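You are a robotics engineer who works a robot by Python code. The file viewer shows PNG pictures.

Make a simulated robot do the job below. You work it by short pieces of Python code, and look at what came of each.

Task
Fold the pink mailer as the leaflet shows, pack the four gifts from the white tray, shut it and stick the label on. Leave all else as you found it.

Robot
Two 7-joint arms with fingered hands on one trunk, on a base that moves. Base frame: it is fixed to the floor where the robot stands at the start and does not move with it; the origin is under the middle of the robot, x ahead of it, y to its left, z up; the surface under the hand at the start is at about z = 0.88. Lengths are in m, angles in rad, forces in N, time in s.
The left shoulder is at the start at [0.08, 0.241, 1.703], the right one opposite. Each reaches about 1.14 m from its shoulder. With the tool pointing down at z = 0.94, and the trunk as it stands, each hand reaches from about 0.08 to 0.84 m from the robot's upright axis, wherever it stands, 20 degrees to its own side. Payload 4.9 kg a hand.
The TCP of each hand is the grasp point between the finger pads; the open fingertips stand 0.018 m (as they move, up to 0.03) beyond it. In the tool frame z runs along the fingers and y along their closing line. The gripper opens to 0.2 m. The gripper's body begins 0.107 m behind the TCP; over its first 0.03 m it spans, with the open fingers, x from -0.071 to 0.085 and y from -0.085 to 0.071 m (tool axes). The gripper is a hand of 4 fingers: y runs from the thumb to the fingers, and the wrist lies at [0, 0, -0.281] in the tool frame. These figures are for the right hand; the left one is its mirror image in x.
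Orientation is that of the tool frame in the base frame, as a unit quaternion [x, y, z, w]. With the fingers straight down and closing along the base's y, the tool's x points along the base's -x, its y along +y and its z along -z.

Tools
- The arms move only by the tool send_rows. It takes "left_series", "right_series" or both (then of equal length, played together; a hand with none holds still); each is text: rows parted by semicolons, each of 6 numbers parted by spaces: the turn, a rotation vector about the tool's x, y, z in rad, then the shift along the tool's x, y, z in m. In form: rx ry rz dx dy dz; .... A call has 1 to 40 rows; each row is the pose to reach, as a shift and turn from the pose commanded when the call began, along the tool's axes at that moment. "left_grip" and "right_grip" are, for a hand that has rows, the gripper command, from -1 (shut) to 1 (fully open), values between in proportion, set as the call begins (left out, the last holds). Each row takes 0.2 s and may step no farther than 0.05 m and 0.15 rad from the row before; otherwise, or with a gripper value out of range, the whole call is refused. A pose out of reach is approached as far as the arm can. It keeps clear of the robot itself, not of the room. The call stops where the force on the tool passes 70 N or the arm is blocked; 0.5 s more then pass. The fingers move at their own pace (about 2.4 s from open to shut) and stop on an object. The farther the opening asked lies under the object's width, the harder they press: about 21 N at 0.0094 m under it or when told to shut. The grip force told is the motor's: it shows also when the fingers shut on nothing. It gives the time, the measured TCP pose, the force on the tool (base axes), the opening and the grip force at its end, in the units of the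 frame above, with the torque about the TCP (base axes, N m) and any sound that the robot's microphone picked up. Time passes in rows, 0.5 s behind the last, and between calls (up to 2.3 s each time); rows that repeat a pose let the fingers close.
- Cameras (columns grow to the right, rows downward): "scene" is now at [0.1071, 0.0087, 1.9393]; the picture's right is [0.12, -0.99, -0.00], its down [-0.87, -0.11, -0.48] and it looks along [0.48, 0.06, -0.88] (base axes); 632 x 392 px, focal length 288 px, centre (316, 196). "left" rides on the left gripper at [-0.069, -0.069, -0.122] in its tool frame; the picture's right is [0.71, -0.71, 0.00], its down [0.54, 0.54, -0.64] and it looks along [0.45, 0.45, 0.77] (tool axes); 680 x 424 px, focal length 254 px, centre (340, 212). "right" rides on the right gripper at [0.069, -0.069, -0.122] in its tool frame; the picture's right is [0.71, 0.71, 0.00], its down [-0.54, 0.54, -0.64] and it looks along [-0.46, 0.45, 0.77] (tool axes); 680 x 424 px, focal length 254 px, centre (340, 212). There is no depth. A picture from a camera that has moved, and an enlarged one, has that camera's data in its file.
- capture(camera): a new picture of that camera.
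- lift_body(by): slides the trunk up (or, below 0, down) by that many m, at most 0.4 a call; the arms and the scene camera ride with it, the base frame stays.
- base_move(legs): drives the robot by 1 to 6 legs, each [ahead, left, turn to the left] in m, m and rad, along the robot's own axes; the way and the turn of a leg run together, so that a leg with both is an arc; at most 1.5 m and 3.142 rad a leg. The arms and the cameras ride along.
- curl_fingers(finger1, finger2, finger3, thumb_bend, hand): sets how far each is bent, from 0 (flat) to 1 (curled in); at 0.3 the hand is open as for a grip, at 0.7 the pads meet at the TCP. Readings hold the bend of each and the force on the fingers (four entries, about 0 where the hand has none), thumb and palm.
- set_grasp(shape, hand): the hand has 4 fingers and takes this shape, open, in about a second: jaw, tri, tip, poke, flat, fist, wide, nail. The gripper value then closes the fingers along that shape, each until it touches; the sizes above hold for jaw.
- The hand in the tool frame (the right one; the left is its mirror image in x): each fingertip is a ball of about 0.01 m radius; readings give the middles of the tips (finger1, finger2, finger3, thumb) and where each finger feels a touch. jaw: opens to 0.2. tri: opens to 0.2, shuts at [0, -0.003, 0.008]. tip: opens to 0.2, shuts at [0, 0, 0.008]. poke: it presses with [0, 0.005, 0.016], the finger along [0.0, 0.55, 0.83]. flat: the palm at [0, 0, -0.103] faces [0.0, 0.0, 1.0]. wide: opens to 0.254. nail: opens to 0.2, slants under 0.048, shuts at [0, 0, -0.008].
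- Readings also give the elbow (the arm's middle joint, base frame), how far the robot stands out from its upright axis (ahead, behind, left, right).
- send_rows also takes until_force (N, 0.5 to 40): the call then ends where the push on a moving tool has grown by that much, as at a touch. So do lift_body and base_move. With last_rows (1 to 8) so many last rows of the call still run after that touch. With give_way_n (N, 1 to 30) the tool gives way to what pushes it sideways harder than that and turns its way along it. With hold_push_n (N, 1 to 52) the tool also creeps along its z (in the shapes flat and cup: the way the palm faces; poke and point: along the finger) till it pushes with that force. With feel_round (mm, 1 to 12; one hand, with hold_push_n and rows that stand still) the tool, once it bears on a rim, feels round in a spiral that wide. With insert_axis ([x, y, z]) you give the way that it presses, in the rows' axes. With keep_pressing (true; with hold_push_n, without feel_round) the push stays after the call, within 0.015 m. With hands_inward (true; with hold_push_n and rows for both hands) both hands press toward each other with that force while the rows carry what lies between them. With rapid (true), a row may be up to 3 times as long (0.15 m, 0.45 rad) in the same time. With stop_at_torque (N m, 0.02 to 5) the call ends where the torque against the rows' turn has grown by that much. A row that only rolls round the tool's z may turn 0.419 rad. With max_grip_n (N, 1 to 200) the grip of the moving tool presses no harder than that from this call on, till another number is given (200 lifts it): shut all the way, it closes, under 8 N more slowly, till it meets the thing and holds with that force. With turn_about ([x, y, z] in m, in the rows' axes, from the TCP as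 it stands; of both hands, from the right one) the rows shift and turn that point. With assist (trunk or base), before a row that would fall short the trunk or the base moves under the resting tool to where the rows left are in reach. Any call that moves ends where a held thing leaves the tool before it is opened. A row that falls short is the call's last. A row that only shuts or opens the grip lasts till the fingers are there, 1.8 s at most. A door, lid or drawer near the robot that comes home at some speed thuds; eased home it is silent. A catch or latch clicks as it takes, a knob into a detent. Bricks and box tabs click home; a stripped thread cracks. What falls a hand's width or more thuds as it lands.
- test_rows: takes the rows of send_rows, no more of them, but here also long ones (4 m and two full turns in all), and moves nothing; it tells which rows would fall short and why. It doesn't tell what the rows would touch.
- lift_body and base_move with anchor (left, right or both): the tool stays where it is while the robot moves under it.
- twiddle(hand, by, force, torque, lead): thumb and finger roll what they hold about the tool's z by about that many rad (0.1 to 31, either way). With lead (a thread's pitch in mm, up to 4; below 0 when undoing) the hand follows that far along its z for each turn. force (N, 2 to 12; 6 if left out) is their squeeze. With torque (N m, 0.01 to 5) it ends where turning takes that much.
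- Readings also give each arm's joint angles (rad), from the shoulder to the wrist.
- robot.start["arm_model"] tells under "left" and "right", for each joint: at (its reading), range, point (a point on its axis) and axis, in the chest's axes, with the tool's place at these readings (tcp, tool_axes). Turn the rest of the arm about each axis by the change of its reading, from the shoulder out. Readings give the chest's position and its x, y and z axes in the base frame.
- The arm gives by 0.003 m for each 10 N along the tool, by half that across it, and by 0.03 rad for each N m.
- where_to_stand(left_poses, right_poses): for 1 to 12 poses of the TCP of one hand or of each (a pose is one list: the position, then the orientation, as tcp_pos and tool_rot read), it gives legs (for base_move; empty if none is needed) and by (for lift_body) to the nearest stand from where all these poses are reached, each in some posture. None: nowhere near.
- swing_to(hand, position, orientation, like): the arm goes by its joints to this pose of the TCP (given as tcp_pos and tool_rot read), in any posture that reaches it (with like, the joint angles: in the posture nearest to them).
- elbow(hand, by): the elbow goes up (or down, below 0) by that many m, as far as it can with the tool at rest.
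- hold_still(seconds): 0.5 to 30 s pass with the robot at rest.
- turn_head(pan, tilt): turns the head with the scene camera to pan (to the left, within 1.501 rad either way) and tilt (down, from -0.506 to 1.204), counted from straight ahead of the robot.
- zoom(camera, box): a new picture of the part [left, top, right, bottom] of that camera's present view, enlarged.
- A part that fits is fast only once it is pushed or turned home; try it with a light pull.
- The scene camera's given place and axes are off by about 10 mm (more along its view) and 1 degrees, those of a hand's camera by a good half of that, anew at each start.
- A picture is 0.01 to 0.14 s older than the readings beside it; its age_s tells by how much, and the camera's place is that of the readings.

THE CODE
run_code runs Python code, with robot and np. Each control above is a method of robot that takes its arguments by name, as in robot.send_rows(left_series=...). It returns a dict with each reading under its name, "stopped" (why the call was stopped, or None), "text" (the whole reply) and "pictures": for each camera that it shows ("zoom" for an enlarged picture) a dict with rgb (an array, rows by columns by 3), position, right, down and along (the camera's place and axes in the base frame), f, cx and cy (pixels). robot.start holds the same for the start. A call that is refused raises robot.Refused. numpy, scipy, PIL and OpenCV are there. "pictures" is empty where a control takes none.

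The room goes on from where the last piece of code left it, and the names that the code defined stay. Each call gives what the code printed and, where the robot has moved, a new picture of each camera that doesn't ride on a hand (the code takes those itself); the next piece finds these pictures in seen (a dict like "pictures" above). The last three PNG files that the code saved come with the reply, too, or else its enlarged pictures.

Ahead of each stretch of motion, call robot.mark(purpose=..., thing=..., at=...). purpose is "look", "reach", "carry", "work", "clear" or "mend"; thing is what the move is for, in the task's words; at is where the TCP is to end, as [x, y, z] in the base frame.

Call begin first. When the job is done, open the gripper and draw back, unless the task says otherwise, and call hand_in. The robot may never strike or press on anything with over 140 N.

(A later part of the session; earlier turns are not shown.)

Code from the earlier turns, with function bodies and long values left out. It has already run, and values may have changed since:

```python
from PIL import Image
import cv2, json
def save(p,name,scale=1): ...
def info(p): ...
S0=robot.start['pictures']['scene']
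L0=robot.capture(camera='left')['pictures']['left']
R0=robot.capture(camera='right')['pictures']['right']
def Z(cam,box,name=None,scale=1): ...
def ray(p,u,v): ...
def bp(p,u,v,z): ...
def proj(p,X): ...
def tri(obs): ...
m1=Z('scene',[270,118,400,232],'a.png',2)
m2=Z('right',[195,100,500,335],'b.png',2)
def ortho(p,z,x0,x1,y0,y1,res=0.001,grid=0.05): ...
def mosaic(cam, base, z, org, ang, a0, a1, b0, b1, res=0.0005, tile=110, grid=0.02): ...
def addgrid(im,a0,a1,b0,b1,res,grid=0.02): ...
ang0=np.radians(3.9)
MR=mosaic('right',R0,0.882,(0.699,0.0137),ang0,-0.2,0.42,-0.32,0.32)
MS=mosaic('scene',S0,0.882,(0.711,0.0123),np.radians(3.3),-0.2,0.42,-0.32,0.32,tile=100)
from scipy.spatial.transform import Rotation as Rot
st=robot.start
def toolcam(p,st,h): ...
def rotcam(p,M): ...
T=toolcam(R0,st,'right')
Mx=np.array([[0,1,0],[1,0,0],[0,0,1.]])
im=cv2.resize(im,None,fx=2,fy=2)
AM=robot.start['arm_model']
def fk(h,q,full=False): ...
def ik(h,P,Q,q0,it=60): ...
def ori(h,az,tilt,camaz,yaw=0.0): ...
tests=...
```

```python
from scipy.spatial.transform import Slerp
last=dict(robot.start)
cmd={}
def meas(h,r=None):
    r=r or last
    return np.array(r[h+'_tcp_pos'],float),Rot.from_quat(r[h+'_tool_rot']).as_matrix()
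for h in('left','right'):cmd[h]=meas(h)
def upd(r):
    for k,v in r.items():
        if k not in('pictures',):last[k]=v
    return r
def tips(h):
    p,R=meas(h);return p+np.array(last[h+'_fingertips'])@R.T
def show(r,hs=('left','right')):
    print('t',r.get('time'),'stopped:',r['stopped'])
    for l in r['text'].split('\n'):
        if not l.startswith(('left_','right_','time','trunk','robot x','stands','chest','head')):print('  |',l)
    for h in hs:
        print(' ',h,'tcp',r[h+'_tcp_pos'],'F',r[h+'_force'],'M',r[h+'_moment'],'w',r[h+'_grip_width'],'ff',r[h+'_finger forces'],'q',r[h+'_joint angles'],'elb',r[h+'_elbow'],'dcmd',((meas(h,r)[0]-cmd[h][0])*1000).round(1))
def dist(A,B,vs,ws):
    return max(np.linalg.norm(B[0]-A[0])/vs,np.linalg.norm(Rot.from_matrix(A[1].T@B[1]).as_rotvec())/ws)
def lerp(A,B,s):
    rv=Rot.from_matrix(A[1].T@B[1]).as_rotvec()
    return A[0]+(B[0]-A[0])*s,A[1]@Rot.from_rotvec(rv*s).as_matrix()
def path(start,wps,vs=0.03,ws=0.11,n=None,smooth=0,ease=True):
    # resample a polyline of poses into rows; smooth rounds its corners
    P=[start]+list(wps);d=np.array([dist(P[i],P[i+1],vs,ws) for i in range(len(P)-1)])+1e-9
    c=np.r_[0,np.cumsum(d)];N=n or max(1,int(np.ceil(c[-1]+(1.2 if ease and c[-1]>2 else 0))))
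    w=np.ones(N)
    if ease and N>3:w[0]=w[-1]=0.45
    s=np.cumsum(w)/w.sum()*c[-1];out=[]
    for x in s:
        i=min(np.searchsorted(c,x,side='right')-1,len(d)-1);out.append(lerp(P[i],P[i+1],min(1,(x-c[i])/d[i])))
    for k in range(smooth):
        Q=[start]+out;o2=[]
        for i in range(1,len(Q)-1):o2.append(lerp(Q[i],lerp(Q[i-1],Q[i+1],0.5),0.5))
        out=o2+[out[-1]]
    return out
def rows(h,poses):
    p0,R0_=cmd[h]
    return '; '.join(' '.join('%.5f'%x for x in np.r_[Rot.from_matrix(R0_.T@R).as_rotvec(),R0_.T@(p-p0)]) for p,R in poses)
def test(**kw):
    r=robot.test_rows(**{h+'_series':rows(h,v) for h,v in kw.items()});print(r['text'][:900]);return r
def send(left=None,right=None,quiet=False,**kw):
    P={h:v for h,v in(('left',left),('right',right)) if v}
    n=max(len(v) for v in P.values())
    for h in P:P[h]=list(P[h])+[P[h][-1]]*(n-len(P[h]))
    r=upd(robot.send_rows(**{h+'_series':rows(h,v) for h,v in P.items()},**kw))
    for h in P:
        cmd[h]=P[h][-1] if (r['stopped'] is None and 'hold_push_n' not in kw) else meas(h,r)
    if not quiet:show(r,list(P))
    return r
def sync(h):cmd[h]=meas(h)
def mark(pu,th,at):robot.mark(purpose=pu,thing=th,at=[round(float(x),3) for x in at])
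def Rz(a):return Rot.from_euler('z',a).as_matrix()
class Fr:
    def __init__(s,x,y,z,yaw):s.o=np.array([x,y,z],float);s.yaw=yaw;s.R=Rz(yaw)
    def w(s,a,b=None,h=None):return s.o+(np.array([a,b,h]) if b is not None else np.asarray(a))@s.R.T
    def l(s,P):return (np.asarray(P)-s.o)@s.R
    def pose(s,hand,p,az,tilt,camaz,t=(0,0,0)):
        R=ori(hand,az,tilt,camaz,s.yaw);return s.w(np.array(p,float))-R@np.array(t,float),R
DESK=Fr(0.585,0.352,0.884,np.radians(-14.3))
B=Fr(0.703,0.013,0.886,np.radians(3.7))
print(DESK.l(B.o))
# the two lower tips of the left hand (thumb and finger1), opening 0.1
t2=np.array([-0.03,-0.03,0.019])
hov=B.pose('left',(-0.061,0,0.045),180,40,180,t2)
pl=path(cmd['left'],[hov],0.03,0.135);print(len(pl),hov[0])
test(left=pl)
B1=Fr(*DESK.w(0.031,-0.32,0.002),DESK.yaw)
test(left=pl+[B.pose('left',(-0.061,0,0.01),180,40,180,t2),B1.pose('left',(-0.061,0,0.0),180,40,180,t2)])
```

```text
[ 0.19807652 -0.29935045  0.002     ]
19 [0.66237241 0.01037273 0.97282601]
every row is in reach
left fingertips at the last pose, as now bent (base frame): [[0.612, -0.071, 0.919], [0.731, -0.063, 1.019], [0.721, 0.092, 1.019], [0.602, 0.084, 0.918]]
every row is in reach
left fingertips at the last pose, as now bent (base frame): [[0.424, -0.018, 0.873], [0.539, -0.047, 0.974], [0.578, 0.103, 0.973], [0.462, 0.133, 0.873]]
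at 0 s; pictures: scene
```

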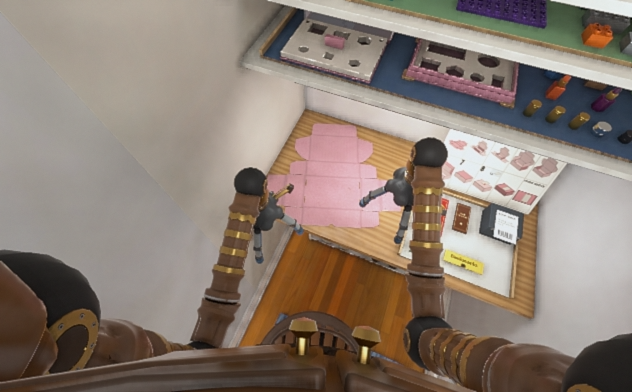

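```python
mark('reach','pink mailer',cmd['right'][0])
r=upd(robot.set_grasp(shape='poke',hand='right'));print(r['text'])
R1=robot.capture(camera='right')['pictures']['right'];save(R1,'a.png',2)
hz=Z('scene',[350,130,460,255],'b.png',2)
```

```text
time: 1.6
left_tcp_pos: [0.4519, 0.2077, 1.0393]
left_tool_rot: [0.0, 1.0, 0.001, -0.001]
left_force: [0.0, 0.6, 0.7]
left_moment: [0.0, 0.0, -0.01]
left_grip_width: 0.1999
left_grip_force: 0.1
left_shape: jaw
left_bend: [0.3, 0.3, 0.3, 0.3]
left_finger forces: [0.0, 0.0, 0.0, 0.1, 0.0, 0.1]
left_fingertips: [[-0.1099, 0.0, 0.0079], [0.0003, 0.1101, 0.0075], [0.1095, -0.0004, 0.0085], [0.0, -0.11, 0.008]]
left_joint angles: [0.017, -0.18, -0.093, 2.009, -0.017, -1.829, 1.641]
left_elbow: [0.0363, 0.2361, 1.2578]
right_tcp_pos: [0.548, -0.2142, 1.1065]
right_tool_rot: [0.0, 1.0, 0.0, 0.0]
right_force: [-0.3, -0.1, 0.4]
right_moment: [0.02, 0.05, -0.01]
right_grip_width: 0.0
right_grip_force: 0.0
right_shape: poke
right_bend: [0.76, 0.74, 0.75, 0.83]
right_finger forces: [0.0, 0.1, 0.1, 0.0, 0.0, 0.1]
right_fingertips: [[0.0314, 0.0002, -0.0356], [-0.0006, 0.0333, -0.0354], [-0.0326, -0.0005, -0.0351], [-0.0003, 0.0013, 0.0075]]
right_joint angles: [-0.038, 0.066, -0.021, 1.92, 0.002, -1.986, -1.511]
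right_elbow: [0.1526, -0.2388, 1.26]
trunk travel left (down, up): [-0.721, 0.119]
robot x, y, heading: [0.0079, 0.0003, -0.001]
stands out: [0.653, 0.3, 0.328, 0.322]
chest position: [0.0047, 0.0007, 1.7032]
chest axes: [[1.0, 0.0, -0.0025], [0.0, 1.0, 0.0], [0.0025, 0.0, 1.0]]
head pan, tilt: [0.122, 1.065]
at 2 s; pictures: scene, a.png, b.png
```

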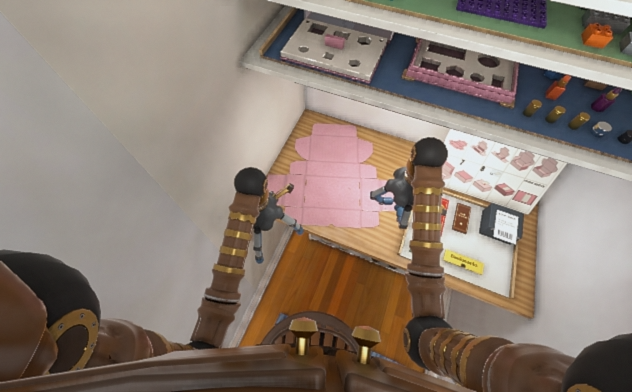

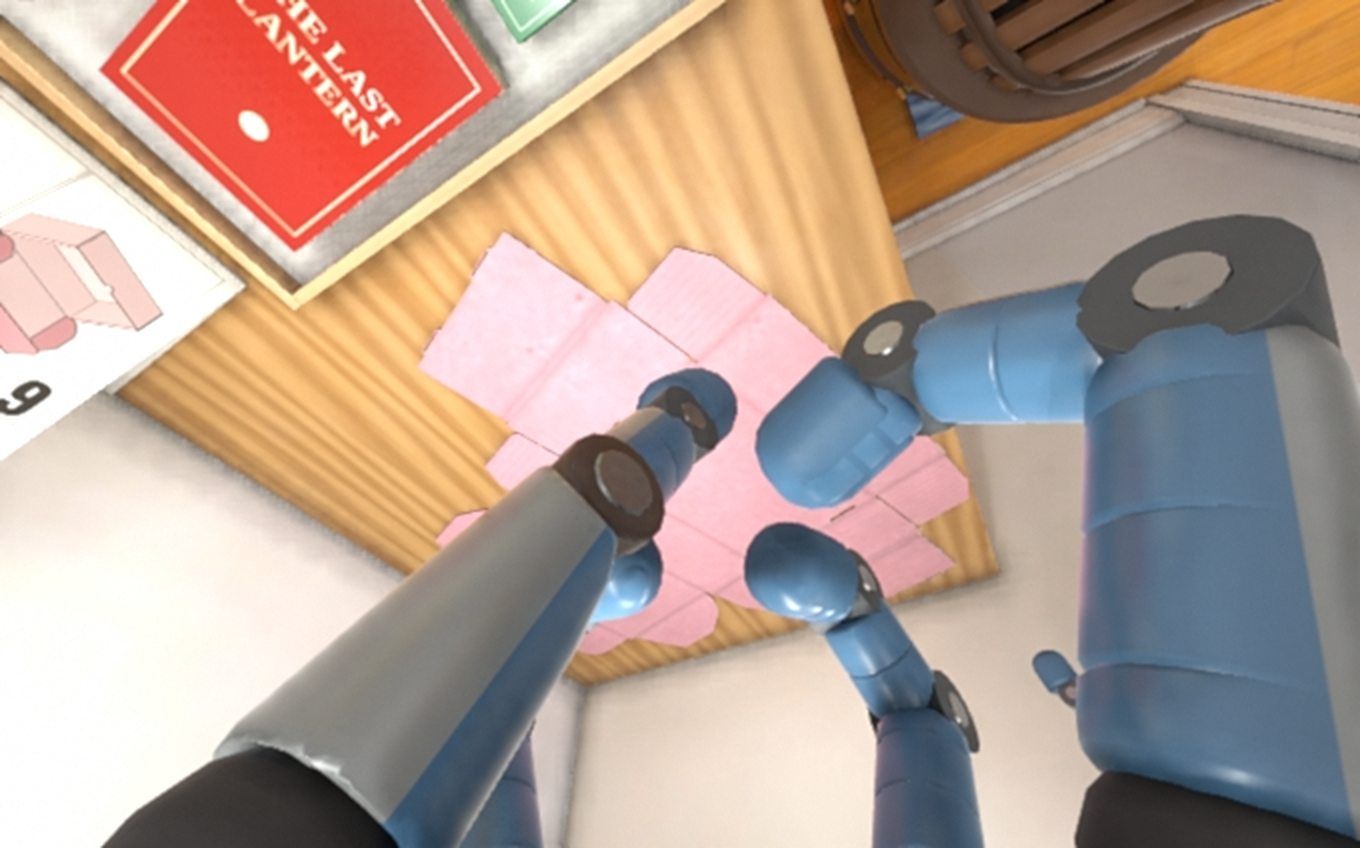

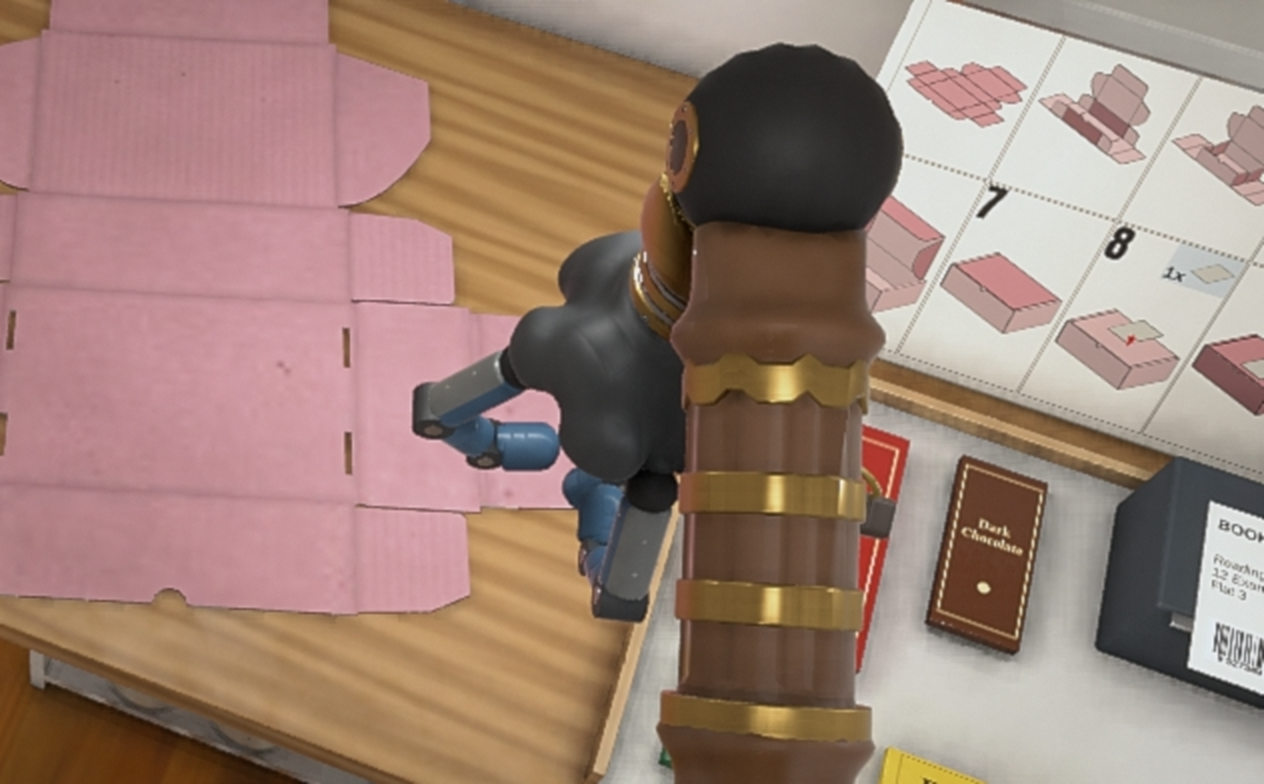

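```python
hov=B.pose('left',(-0.061,0,0.035),180,40,180,t2)
mid=lerp(cmd['left'],hov,0.5);mid=(mid[0]+[0,0,0.02],mid[1])
mark('reach','pink mailer',hov[0])
r=send(left=path(cmd['left'],[mid,hov],0.03,0.135,smooth=2),left_grip=0.0)
print(r['left_fingertips'],r['left_bend'],B.l(tips('left')).round(4))
L1=robot.capture(camera='left')['pictures']['left'];save(L1,'a.png',2)
R2=robot.capture(camera='right')['pictures']['right'];save(R2,'b.png',2)
S1=robot.capture(camera='scene')['pictures']['scene']
s1=Z('scene',[250,110,430,270],'c.png',2)
stL1=dict(last)
```

```text
t 6.6 stopped: None
  | left joints allow a turn about the tool's z of: [2.967, -2.967]
  left tcp [0.6639, 0.0114, 0.9659] F [-0.4, -0.2, -0.1] M [0.01, 0.01, 0.02] w 0.0992 ff [0.1, 0.0, 0.0, 0.0, 0.0, 0.0] q [-0.274, 0.04, -0.281, 1.445, -0.469, -0.934, 0.012] elb [0.1338, 0.2119, 1.2591] dcmd [1.5 1.  3.1]
[[-0.0595, -0.0002, 0.0079], [0.0004, 0.0591, 0.0079], [0.0593, 0.001, 0.0078], [0.0004, -0.0604, 0.0079]] [0.5, 0.5, 0.5, 0.5] [[-0.0662 -0.0411  0.0467]
 [-0.0019 -0.0405  0.1012]
 [-0.0016  0.0423  0.1014]
 [-0.0664  0.0438  0.0463]]
at 7 s; pictures: scene, a.png, b.png, c.png
```

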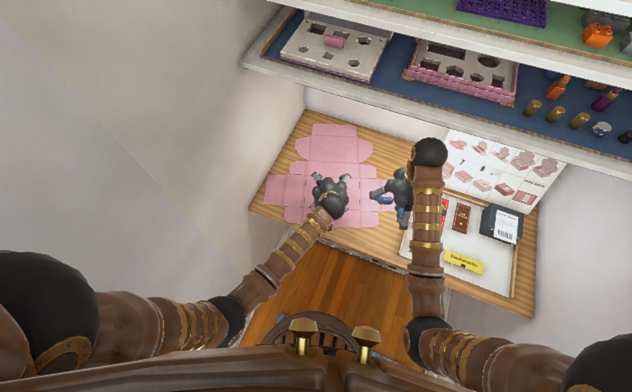

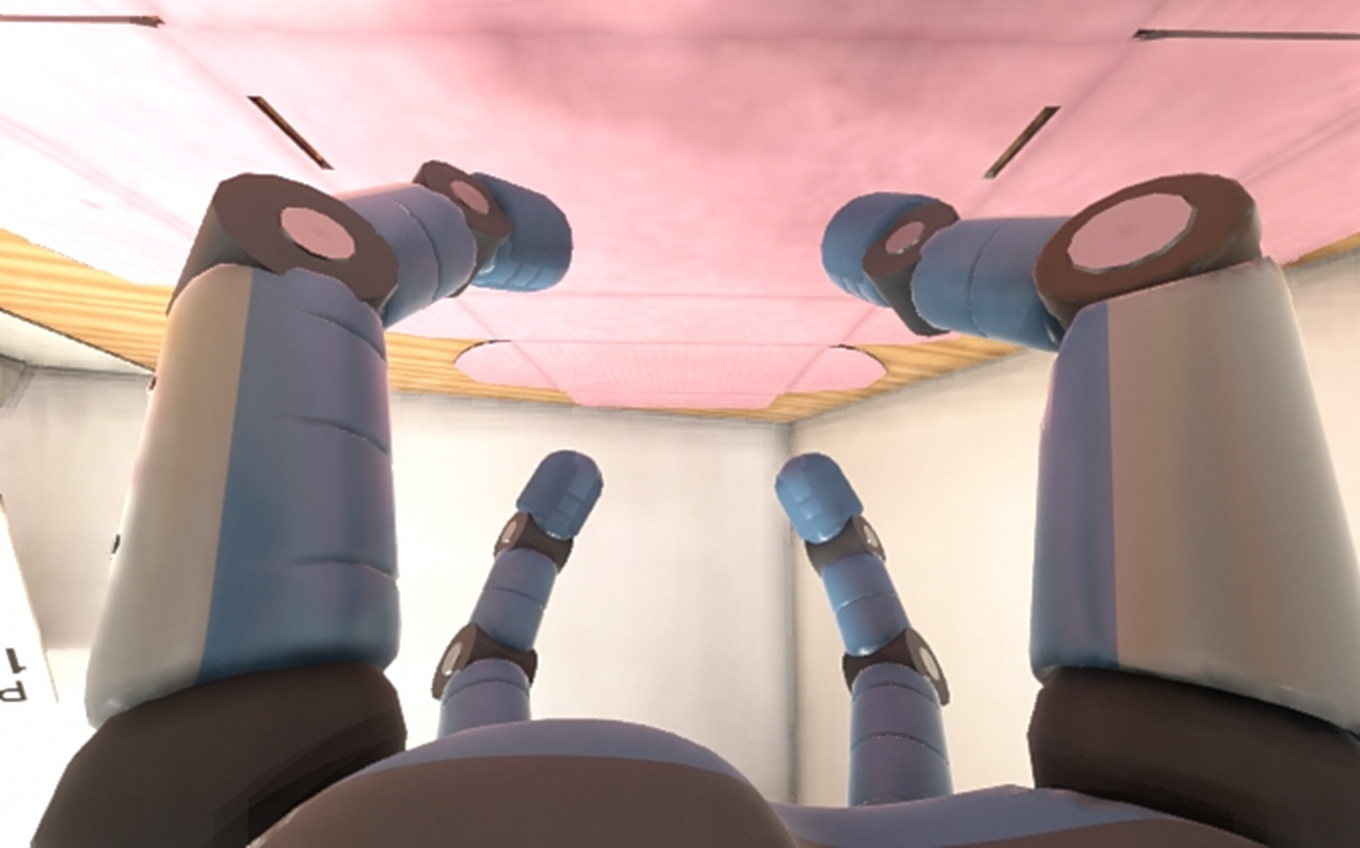

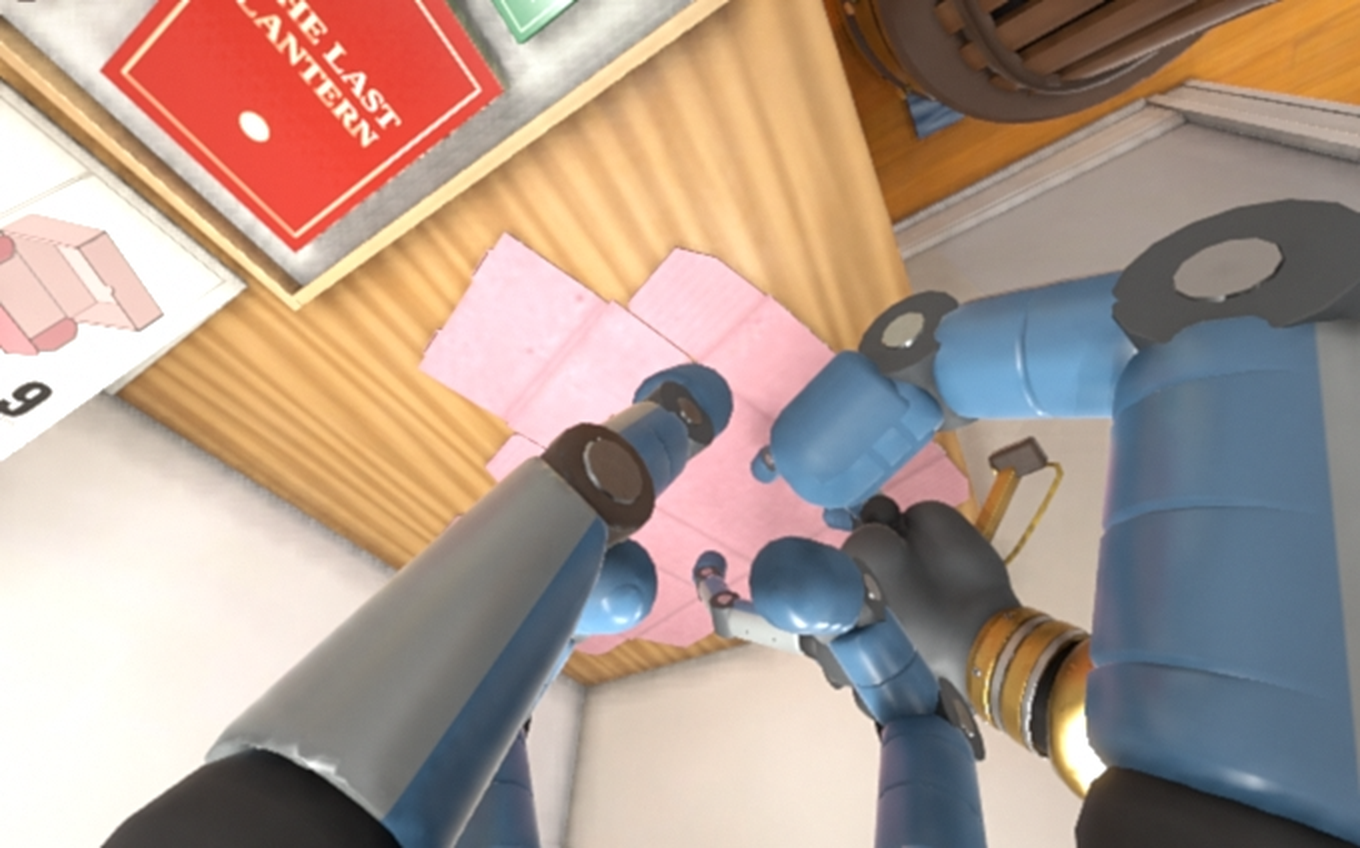

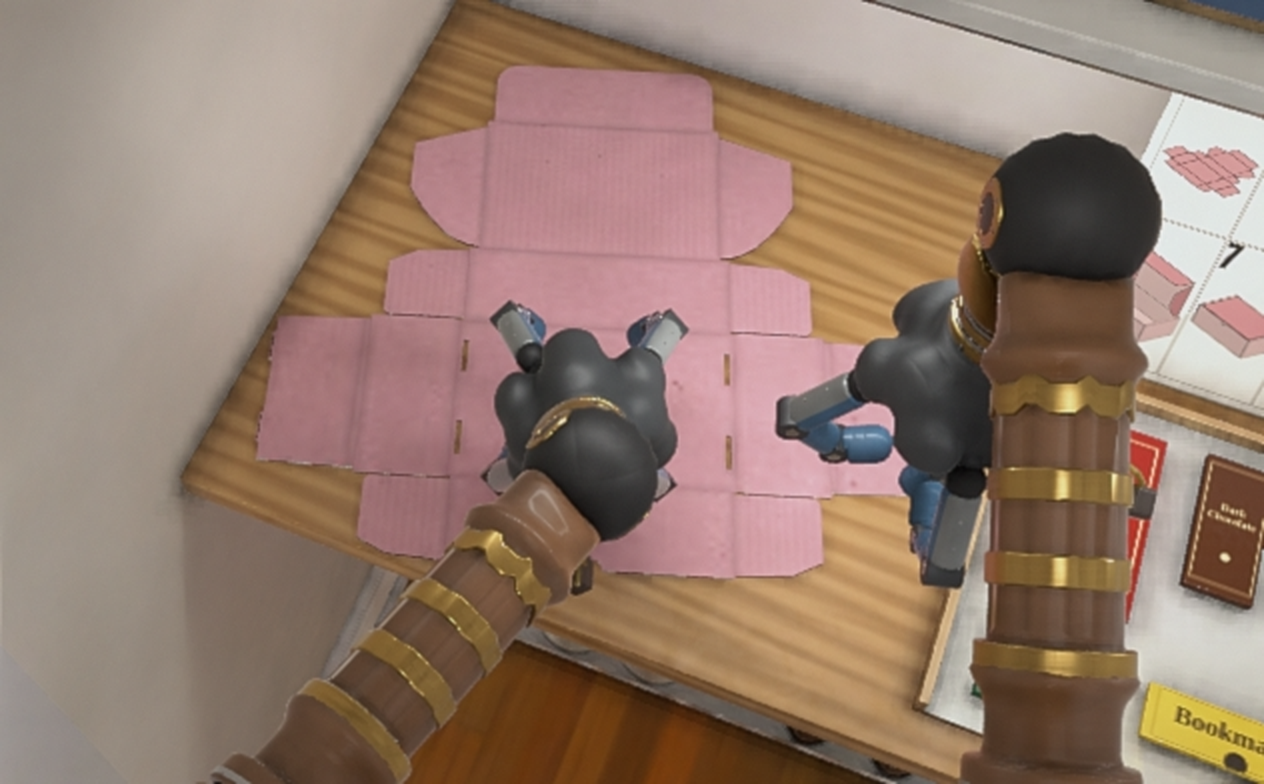

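```python
from scipy.optimize import least_squares
CAL={c:np.zeros(6) for c in('scene','left','right')}
def cor(p,cam,x=None):
    x=CAL[cam] if x is None else x
    C=np.array([p['right'],p['down'],p['along']],float).T
    q=dict(p);q['position']=np.array(p['position'])+C@x[:3]
    C2=C@Rot.from_rotvec(x[3:]).as_matrix()
    q['right'],q['down'],q['along']=C2.T
    return q
# features in blank coordinates (a,b), nominal size
F={'sRB':(0.0415,-0.1165),'sRF':(-0.0415,-0.1165),'sLB':(0.0415,0.1165),'sLF':(-0.0415,0.1165),
'cRB':(0.0805,-0.1205),'cLB':(0.0805,0.1205),'cRF':(-0.0805,-0.1205),'cLF':(-0.0805,0.1205),
'fR':(-0.1575,-0.1205),'fL':(-0.1575,0.1205),'iRF':(-0.0725,-0.2875),'iRB':(0.0725,-0.2875),'iLF':(-0.0725,0.2875),'iLB':(0.0725,0.2875),
'lR':(0.159,-0.1125),'lL':(0.159,0.1125),'tL':(0.311,0.1135),'tR':(0.311,-0.1135)}
OBS=[]
def ob(p,cam,d,sig=0.7):
    for k,(u,v) in d.items():OBS.append((p,cam,k,u/2,v/2,sig))
ob(m1,'scene',{'sRB':(800,463),'sLB':(433,444),'sLF':(423,558),'cRB':(806,411),'cLB':(433,392),'cLF':(411,614),'cRF':(812,637),'iRF':(1085,640),'fR':(812,756),'iLB':(172,389),'lL':(452,291),'lR':(792,308),'tL':(467,115),'tR':(788,131)})
ob(m2,'right',{'sRB':(529,448),'sRF':(634,349),'sLB':(838,632),'sLF':(946,565),'cRB':(479,484),'cLB':(796,662),'cLF':(1007,535),'cRF':(682,290),'iRF':(337,58),'iRB':(181,300),'fR':(811,169),'fL':(1131,456),'iLF':(1152,655),'lR':(412,565),'lL':(703,710),'tL':(566,792)})
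ob(L1,'left',{'cRF':(160,22),'cLF':(1137,35),'sRF':(293,134),'sLF':(1018,144),'lR':(510,342),'lL':(832,347)},1.5)
# finger tips (ball middles as seen)
TIP=[]
def tipob(p,cam,X,u,v,sig):TIP.append((p,cam,np.array(X),u/2,v/2,sig))
def wt(st,h,i):
    p,R=meas(h,st);return p+R@np.array(st[h+'_fingertips'][i])
for i,uv in((2,(497,568)),(1,(891,568))):tipob(R0,'right',wt(st,'right',i),*uv,4)
for i,uv in((2,(487,543)),(1,(881,547))):pass
def resid(x):
    cal={'scene':x[0:6],'left':x[6:12],'right':x[12:18]};fr=Fr(*x[18:22]);sc=1+x[22:24];r=[]
    for p,cam,k,u,v,s in OBS:
        r+=list((proj(cor(p,cam,cal[cam]),fr.w(F[k][0]*sc[0],F[k][1]*sc[1],0))-[u,v])/s)
    r+=list(x[0:3]/[.008,.008,.014])+list(x[3:6]/.015)+list(x[6:9]/.004)+list(x[9:12]/.01)+list(x[12:15]/.004)+list(x[15:18]/.01)
    r+=[(x[20]-ZTOP[0])/ZTOP[1],(x[22]-x[23])/0.005]
    return np.array(r)
ZTOP=(0.884,0.01)
x0=np.r_[np.zeros(18),B.o,B.yaw,0,0]
s=least_squares(resid,x0,x_scale=0.01);print(s.x.round(4),np.sqrt(np.mean(s.fun**2)))
print(np.sqrt(np.diag(np.linalg.inv(s.jac.T@s.jac))).round(4))
for c,i in(('scene',0),('left',6),('right',12)):CAL[c]=s.x[i:i+6]
for p,cam,stt,h,nm in((L1,'left',stL1,'left','a.png'),(R0,'right',st,'right','b.png')):
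    im=cv2.resize(p['rgb'],None,fx=2,fy=2)
    for i in range(4):
        X=wt(stt,h,i);q=cor(p,cam);u=proj(q,X)*2;rr=2*q['f']*0.01/((X-q['position'])@q['along'])
        cv2.circle(im,(int(u[0]),int(u[1])),int(rr),(255,0,0),1)
    Image.fromarray(im).save(nm)
```

```text
[ 2.000e-04  3.000e-03 -1.010e-02 -9.000e-03  5.400e-03 -8.400e-03
 -2.000e-04  2.800e-03  6.000e-04 -3.000e-04  6.000e-04 -1.090e-02
  2.000e-04 -1.800e-03  2.500e-03  5.300e-03 -6.600e-03  9.000e-04
  6.957e-01  4.000e-03  8.839e-01  6.960e-02 -1.690e-02 -1.530e-02] 0.6901155649710177
[0.0053 0.005  0.0098 0.0039 0.0043 0.0057 0.0032 0.003  0.003  0.0057
 0.0075 0.0054 0.0031 0.0028 0.0032 0.0021 0.0045 0.005  0.0038 0.0034
 0.0038 0.0063 0.0108 0.0105]
at 7 s; pictures: a.png, b.png
```

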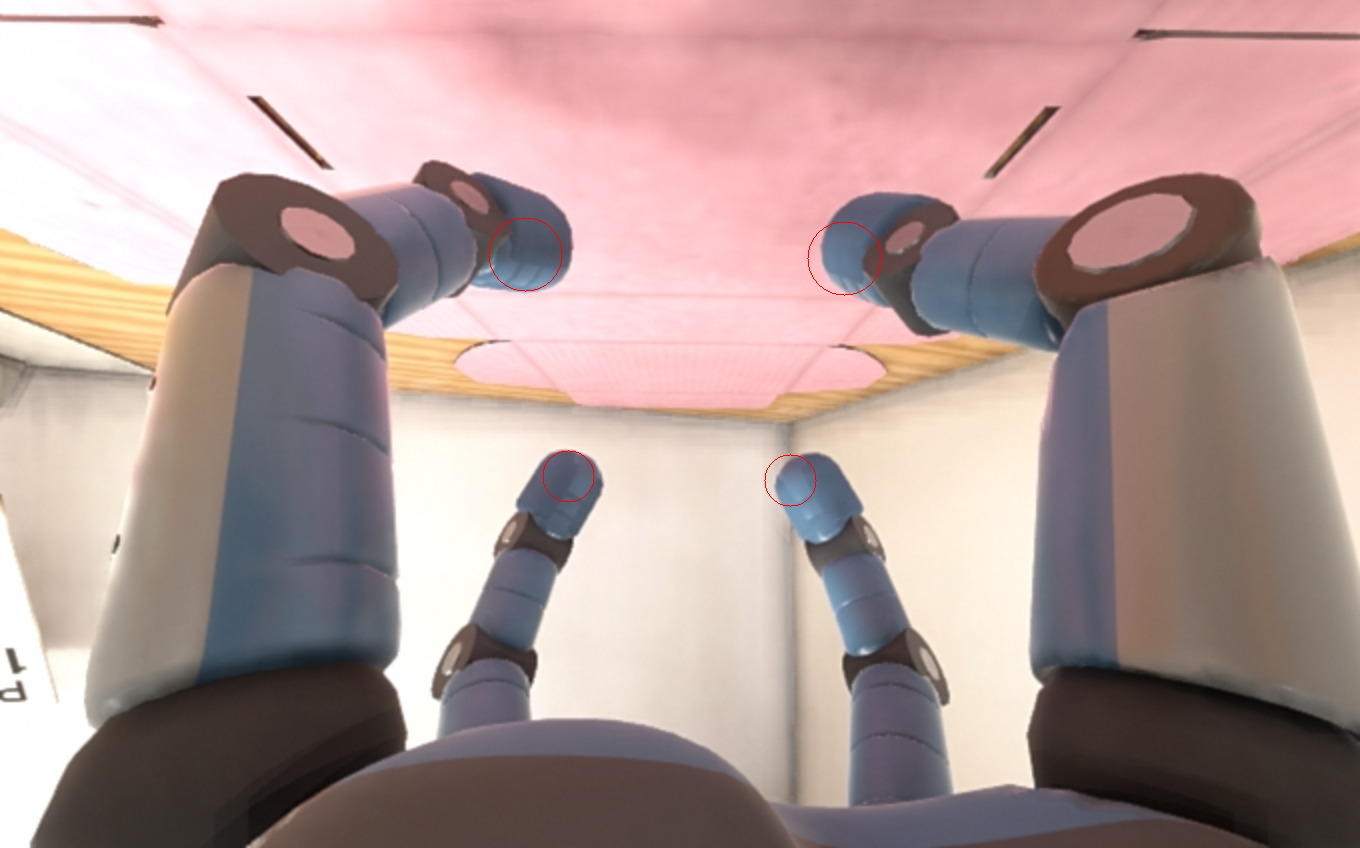

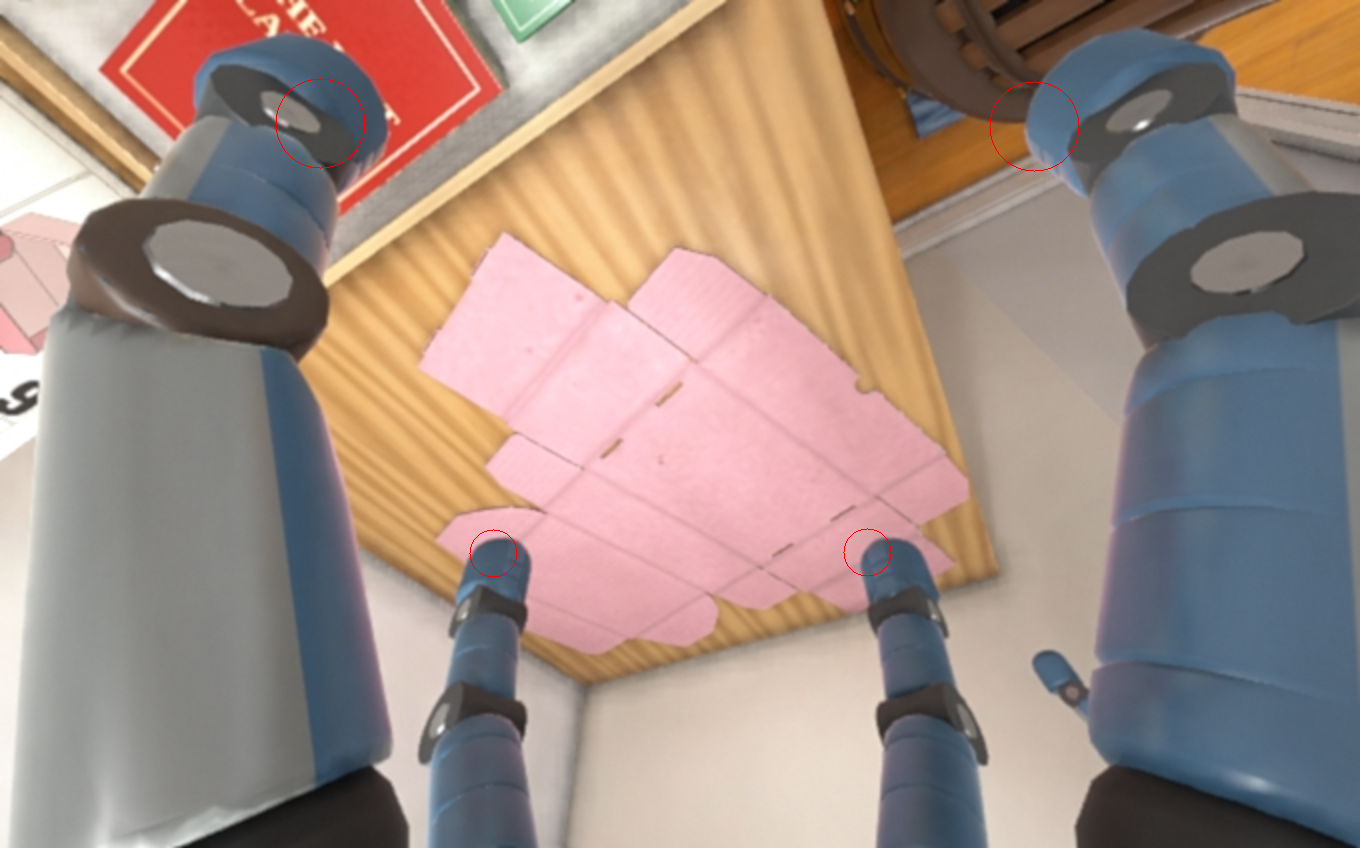

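```python
TL=toolcam(L0,st,'left');TR=toolcam(R0,st,'right')
# finger directions (radial, side toward camera) in the tool frame, for image-left-near, right-near, left-far, right-far
def fpt(h,k,r,zz_,w):
    D={'right':[((0,-1),(1,0)),((1,0),(0,-1)),((-1,0),(0,-1)),((0,1),(1,0))],'left':[((-1,0),(0,-1)),((0,-1),(-1,0)),((0,1),(-1,0)),((1,0),(0,-1))]}[h][k]
    return np.r_[np.array(D[0])*r+np.array(D[1])*w,zz_]
DISC={'right':{'d':[(290,110),(1139,110),(462,612),(931,612)],'m':[(218,262),(1248,262),(440,722),(965,720)],'t':[None,None,(499,569),(892,569)]},
      'left':{'d':[(297,70),(1118,78),(460,585),(912,588)],'m':[(226,199),(1202,207),(432,682),(946,688)],'t':[None,None,(489,547),(883,551)]}}
def resid2(x):
    r=list(resid(x[:24]));P={'d':x[24:27],'m':x[27:30],'t':np.r_[x[30:32],0]}
    for h,T,c in(('left',TL,x[6:12]),('right',TR,x[12:18])):
        q=cor(T,h,c)
        for nm,L in DISC[h].items():
            for k,uv in enumerate(L):
                if uv:r+=list((proj(q,fpt(h,k,*P[nm]))-np.array(uv)/2)/(2.5 if k<2 else 1.5))
    r+=[(x[30]-0.11)/0.003,(x[31]-0.007)/0.003]
    return np.array(r)
xb=np.r_[s.x,0.106,-0.022,0.01,0.093,-0.06,0.012,0.11,0.007]
s2=least_squares(resid2,xb,x_scale=0.01);print(s2.x.round(4),np.sqrt(np.mean(s2.fun**2)))
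for c,i in(('scene',0),('left',6),('right',12)):CAL[c]=s2.x[i:i+6]
B=Fr(*s2.x[18:22]);print(B.l(tips('left')).round(4))
zt=B.o[2]-0.002
print('desk corner',bp(cor(s1,'scene'),181/2,478/2,zt),bp(cor(m2,'right'),1228/2,676/2,zt),bp(cor(R0,'right'),999/2,573/2,zt))
print('edge',bp(cor(m2,'right'),1021/2,0,zt),bp(cor(R0,'right'),823/2,0,zt),bp(cor(S0,'scene'),1064/2,633/2,zt),bp(cor(s1,'scene'),940/2,765/2,zt))
print('back-left',bp(cor(S0,'scene'),610/2,218/2,zt),bp(cor(R0,'right'),586/2,686/2,zt))
print('tray BL',tri([(cor(R1,'right'),297/2,308/2),(cor(R1,'right'),297/2+1e-3,308/2)]) if 0 else bp(cor(R1,'right'),297/2,308/2,zt+0.02),'FL',bp(cor(s1,'scene'),918/2,706/2,zt+0.02))
```

```text
[ 4.000e-03  2.000e-04 -3.400e-03 -1.040e-02  5.900e-03 -1.030e-02
 -4.100e-03  2.500e-03  3.700e-03  1.300e-03  1.100e-03 -1.260e-02
 -6.300e-03 -3.500e-03  5.400e-03  4.300e-03 -2.500e-03  4.000e-04
  6.982e-01  0.000e+00  8.829e-01  7.150e-02 -2.210e-02 -1.910e-02
  1.081e-01 -1.880e-02  9.400e-03  9.410e-02 -5.870e-02  1.070e-02
  1.132e-01  5.000e-03] 0.6969411435904304
[[-0.0608 -0.0281  0.0498]
 [ 0.0035 -0.0279  0.1043]
 [ 0.0044  0.0549  0.1045]
 [-0.0604  0.0569  0.0494]]
desk corner [0.58223662 0.33527267 0.88089913] [0.58344806 0.33371262 0.88089913] [0.58181999 0.33070379 0.88089913]
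edge [ 0.46063909 -0.12605993  0.88089913] [ 0.43134632 -0.23527867  0.88089913] [ 0.30329844 -0.73074588  0.88089913] [ 0.42166738 -0.29130634  0.88089913]
back-left [1.15415083 0.18391056 0.88089913] [1.1533683  0.18010186 0.88089913]
tray BL [ 0.78613848 -0.35885219  0.90089913] FL [ 0.45895686 -0.26981033  0.90089913]
at 7 s; pictures: none, as the robot has not moved
```

```python
DESK=Fr(0.5825,0.333,0.881,np.radians(-14.7));print(DESK.l(B.o))
t2=np.array([-0.03,-0.03,0.008])
sync('left')
A1=B.pose('left',(-0.060,0,0.022),180,40,180,t2);A2=B.pose('left',(-0.060,0,0.002),180,40,180,t2)
mark('reach','pink mailer',A2[0])
r=send(left=path(cmd['left'],[A1],0.016)+path(A1,[A2],0.004,ease=False),until_force=5)
print(B.l(tips('left')).round(4),r['left_fingertips'])
```

```text
[ 0.19645293 -0.29271555  0.00189913]
t 9.3 stopped: stopped in row 7 (left hand): the force on the tool changed by as much as was asked; the commanded pose now lies on the row's line, as far along as the tool got
  | left joints allow a turn about the tool's z of: [3.142, -2.793]
  | stopped in row 7 (left hand): the force on the tool changed by as much as was asked; the commanded pose now lies on the row's line, as far along as the tool got
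  left tcp [0.6633, -0.0042, 0.9288] F [-0.4, 0.4, 1.7] M [0.09, 0.05, 0.0] w 0.0998 ff [0.0, 0.0, 0.0, 0.0, 1.5, 0.1] q [-0.302, 0.087, -0.3, 1.306, -0.51, -0.887, 0.11] elb [0.1534, 0.2031, 1.2642] dcmd [0. 0. 0.]
[[-0.0628 -0.0432  0.0125]
 [ 0.0021 -0.0436  0.0663]
 [ 0.0029  0.0391  0.0675]
 [-0.0616  0.0408  0.0134]] [[-0.0595, -0.0002, 0.0079], [0.0004, 0.0591, 0.0079], [0.0593, 0.001, 0.0078], [0.0004, -0.0591, 0.0083]]
at 9 s; pictures: scene
```

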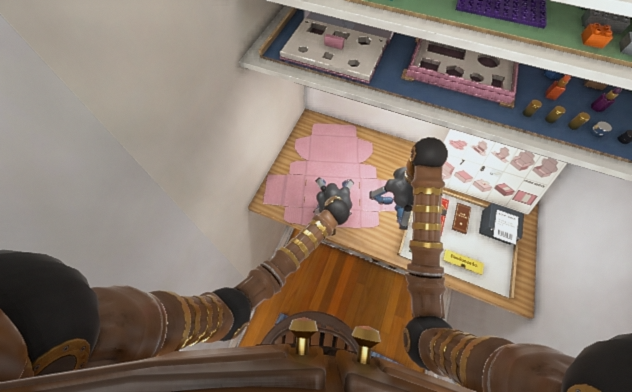

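```python
mark('work','pink mailer',cmd['left'][0]+[0,0,-0.003])
r=send(left=[(cmd['left'][0]+[0,0,-0.003],cmd['left'][1])])
print(B.l(tips('left')).round(4),r['left_fingertips'])
L2=robot.capture(camera='left')['pictures']['left'];save(L2,'a.png',2)
```

```text
t 9.8 stopped: None
  | left joints allow a turn about the tool's z of: [3.142, -2.793]
  left tcp [0.663, -0.0033, 0.9272] F [-1.4, 0.9, 6.2] M [0.22, 0.21, -0.01] w 0.0992 ff [1.1, 0.0, 0.1, 0.1, 5.3, 0.0] q [-0.302, 0.089, -0.3, 1.302, -0.511, -0.885, 0.11] elb [0.1538, 0.2066, 1.2629] dcmd [-0.3  0.9  1.4]
[[-0.0619 -0.0428  0.0116]
 [ 0.0018 -0.0427  0.0647]
 [ 0.0027  0.04    0.0658]
 [-0.0618  0.0417  0.0118]] [[-0.0589, 0.0011, 0.0082], [0.0004, 0.0591, 0.0079], [0.0593, 0.001, 0.0078], [0.0004, -0.0591, 0.0083]]
at 10 s; pictures: scene, a.png
```

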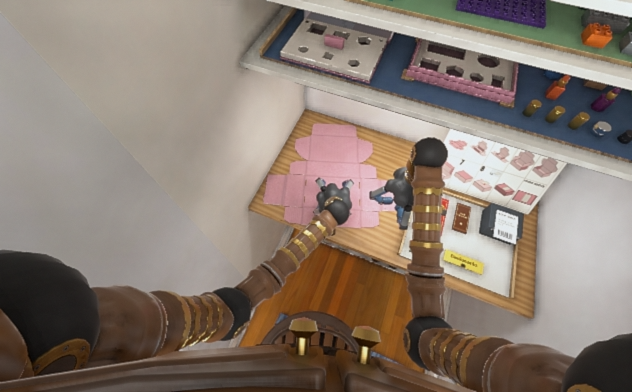

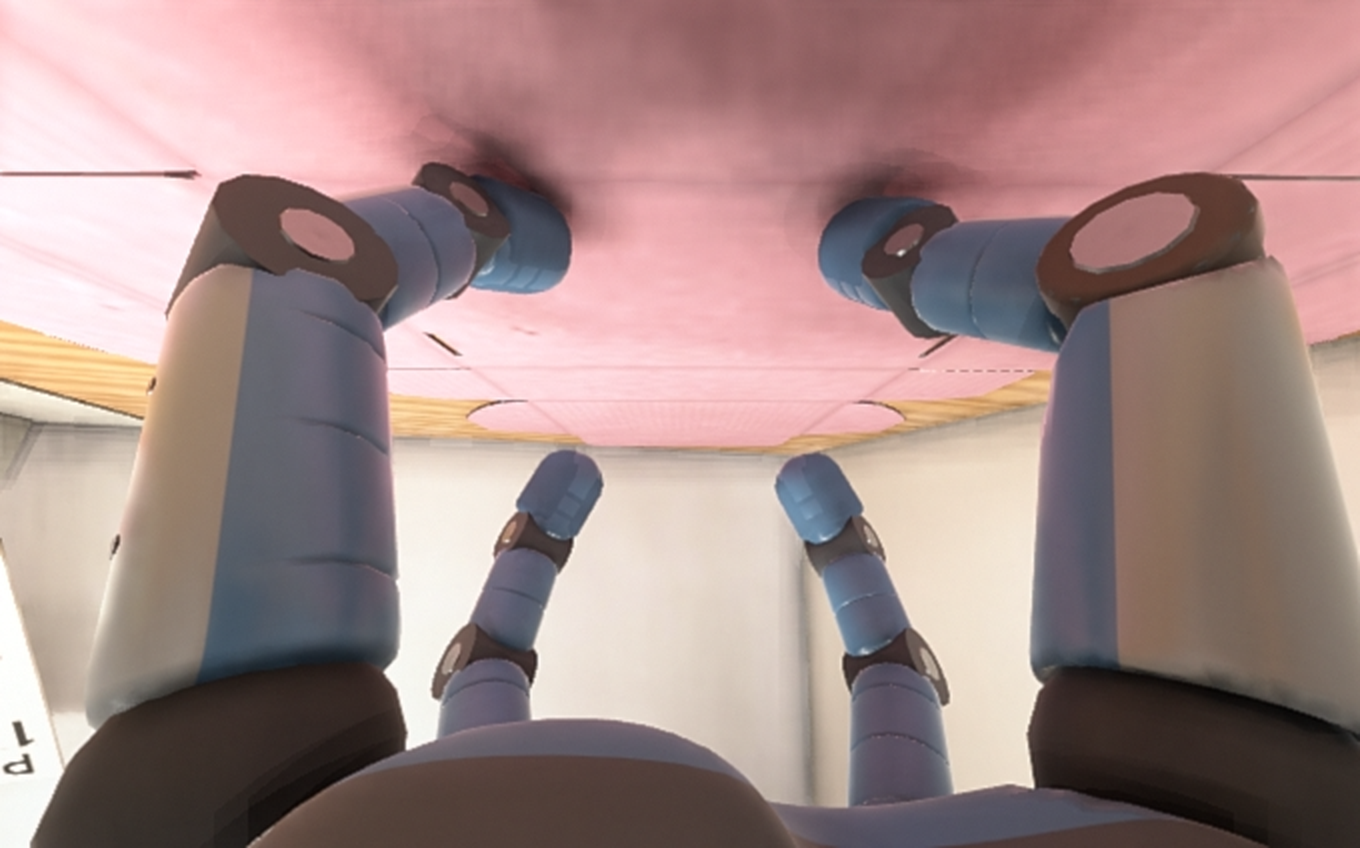

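```python
def xf(pose,F0,F1):
    return F1.w(F0.l(pose[0])),F1.R@F0.R.T@pose[1]
def rot_about(pose,pt,axis,ang):
    M=Rot.from_rotvec(np.array(axis)/np.linalg.norm(axis)*ang).as_matrix()
    return pt+M@(pose[0]-pt),M@pose[1]
def downax(h):return [round(float(x),4) for x in cmd[h][1].T@np.array([0,0,-1.])]
B1=Fr(*DESK.w(0.074,-0.31,0.002),DESK.yaw)
P0=rot_about(cmd['left'],B.w(-0.062,0,0.012),B.R[:,0],0.012);P0=(P0[0]+[0,0,-0.001],P0[1])
P1=xf(P0,B,B1)
pl=[P0]+path(P0,[P1],0.01,0.04)
print(len(pl));mark('work','pink mailer',P1[0])
try:
    r=send(left=pl,hold_push_n=10,insert_axis=downax('left'))
except robot.Refused as e:print('refused',e)
print(DESK.l(tips('left')).round(4))
L3=robot.capture(camera='left')['pictures']['left'];save(L3,'a.png',2)
```

```text
15
t 13.3 stopped: None
  | left joints allow a turn about the tool's z of: [2.793, -2.094]
  left tcp [0.5428, 0.0204, 0.9278] F [2.2, -1.0, 9.8] M [-0.01, 0.14, -0.02] w 0.102 ff [4.9, 0.0, 0.0, 0.0, 5.0, 0.0] q [-0.29, -0.239, -0.197, 1.623, -0.298, -0.721, -0.428] elb [0.013, 0.2523, 1.2573] dcmd [0. 0. 0.]
[[ 0.0128 -0.3533  0.0123]
 [ 0.0782 -0.3544  0.067 ]
 [ 0.0786 -0.2717  0.069 ]
 [ 0.0137 -0.2689  0.0138]]
at 13 s; pictures: scene, a.png
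```

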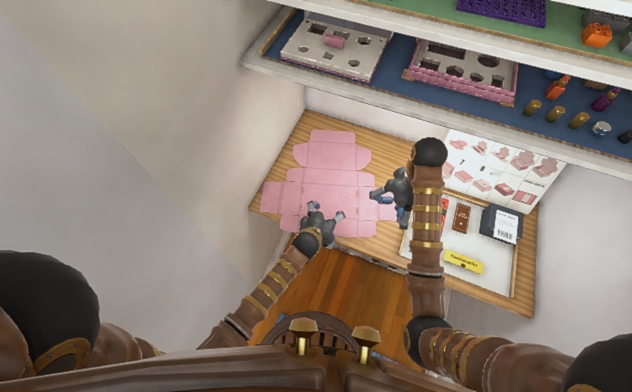

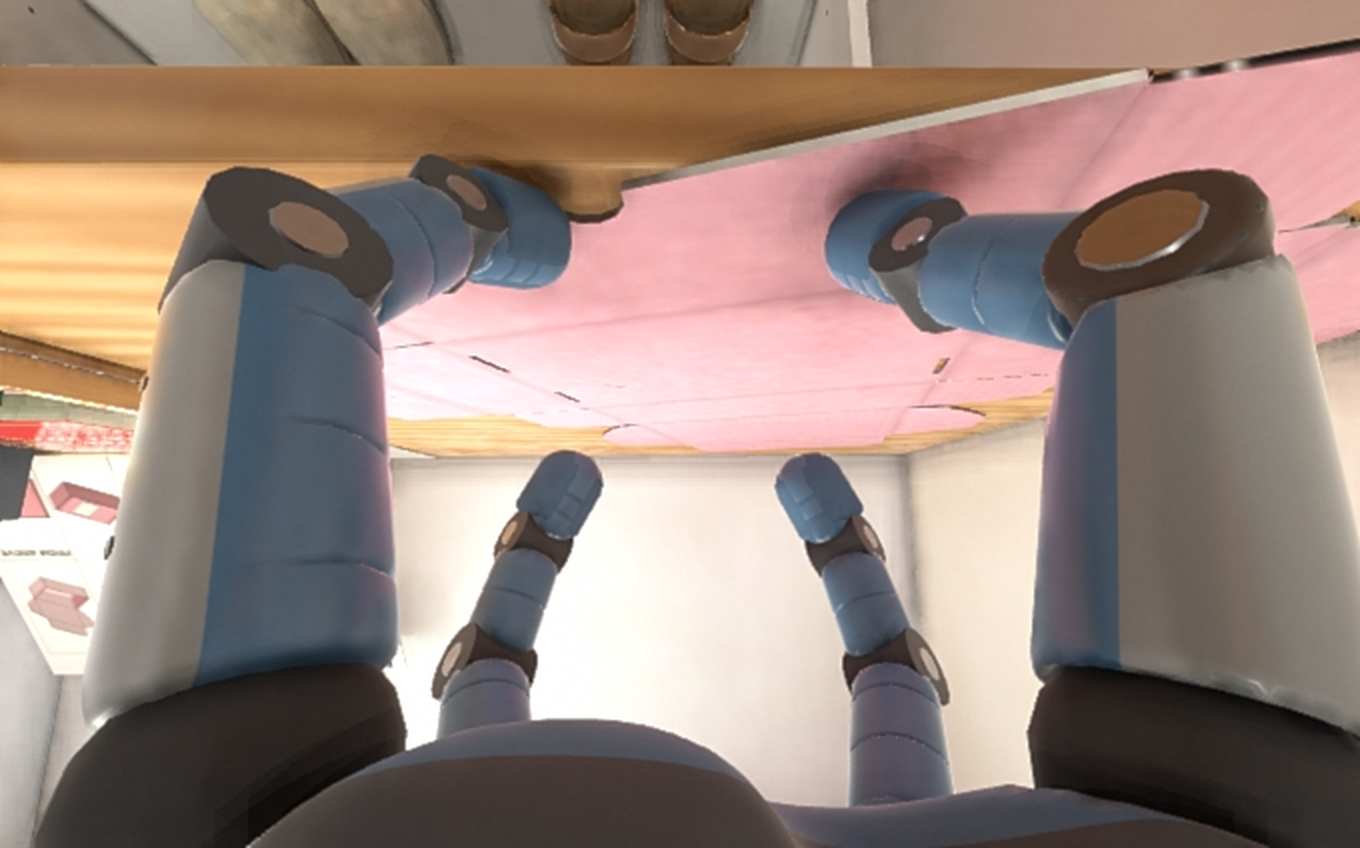

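```python
def snap(cam):return robot.capture(camera=cam)['pictures'][cam]
def mosaic2(cam,z,fr,a0,a1,b0,b1,res=0.0005,tile=105):
    base=cor(snap(cam),cam)
    A,Bb=np.meshgrid(np.arange(a1,a0,-res),np.arange(b1,b0,-res),indexing='ij')
    P=np.array([fr.o[0],fr.o[1],z])+A[...,None]*fr.R[:,0]+Bb[...,None]*fr.R[:,1]
    uv=proj(base,P);H,W=base['rgb'].shape[:2];out=np.zeros(A.shape+(3,),np.uint8);th=int(tile*H/W)
    ok=(uv[...,0]>0)&(uv[...,0]<W)&(uv[...,1]>0)&(uv[...,1]<H)&((P-base['position'])@base['along']>0)
    ti=(uv[...,0]//tile).astype(int);tj=(uv[...,1]//th).astype(int)
    for i,j in set(zip(ti[ok].tolist(),tj[ok].tolist())):
        m=ok&(ti==i)&(tj==j)
        p=cor(Z(cam,[max(0,i*tile-3),max(0,j*th-3),min(W,i*tile+tile+3),min(H,j*th+th+3)]),cam)
        q=proj(p,P).astype(np.float32)
        out[m]=cv2.remap(p['rgb'],q[...,0]-.5,q[...,1]-.5,cv2.INTER_CUBIC)[m]
    return out
def top(name,fr,a0,a1,b0,b1,z=0.883,cam='scene',res=0.0005):
    Image.fromarray(addgrid(mosaic2(cam,z,fr,a0,a1,b0,b1,res),a0,a1,b0,b1,res)).save(name)
top('a.png',DESK,-0.1,0.6,-0.68,0.02)
print(r['text'])
```

```text
time: 13.3
left_tcp_pos: [0.5428, 0.0204, 0.9278]
left_tool_rot: [0.908, 0.242, 0.301, 0.163]
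left_force: [2.2, -1.0, 9.8]
left_moment: [-0.01, 0.14, -0.02]
left_grip_width: 0.102
left_grip_force: 0.1
left_shape: jaw
left_bend: [0.5, 0.5, 0.5, 0.49]
left_finger forces: [4.9, 0.0, 0.0, 0.0, 5.0, 0.0]
left_fingertips: [[-0.0599, -0.0012, 0.0078], [0.0004, 0.0591, 0.0079], [0.0593, 0.001, 0.0078], [0.0002, -0.0605, 0.0083]]
left_touch: [[-0.0606, -0.0058, 0.0186], -, -, [-0.0057, -0.0651, 0.0192]]
left_joint angles: [-0.29, -0.239, -0.197, 1.623, -0.298, -0.721, -0.428]
left_elbow: [0.013, 0.2523, 1.2573]
right_tcp_pos: [0.5477, -0.2144, 1.1058]
right_tool_rot: [0.0, 1.0, 0.0, 0.0]
right_force: [1.2, 0.3, -0.2]
right_moment: [-0.02, 0.05, 0.01]
right_grip_width: 0.0
right_grip_force: 0.0
right_shape: poke
right_bend: [0.75, 0.75, 0.75, 0.81]
right_finger forces: [0.0, 0.0, 0.1, 0.1, 0.0, 0.0]
right_fingertips: [[0.0346, -0.0001, -0.0381], [0.0001, 0.0339, -0.0392], [-0.0336, -0.0008, -0.0395], [-0.0004, -0.0003, 0.0079]]
right_joint angles: [-0.038, 0.068, -0.021, 1.918, 0.002, -1.986, -1.511]
right_elbow: [0.1514, -0.2359, 1.2607]
left joints allow a turn about the tool's z of: [2.793, -2.094]
trunk travel left (down, up): [-0.721, 0.119]
robot x, y, heading: [0.0079, 0.0003, -0.001]
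stands out: [0.655, 0.3, 0.338, 0.323]
chest position: [0.0046, -0.0012, 1.7033]
chest axes: [[1.0, 0.0, -0.0021], [0.0, 1.0, 0.0004], [0.0021, -0.0004, 1.0]]
head pan, tilt: [0.122, 1.065]
at 13 s; pictures: a.png
```

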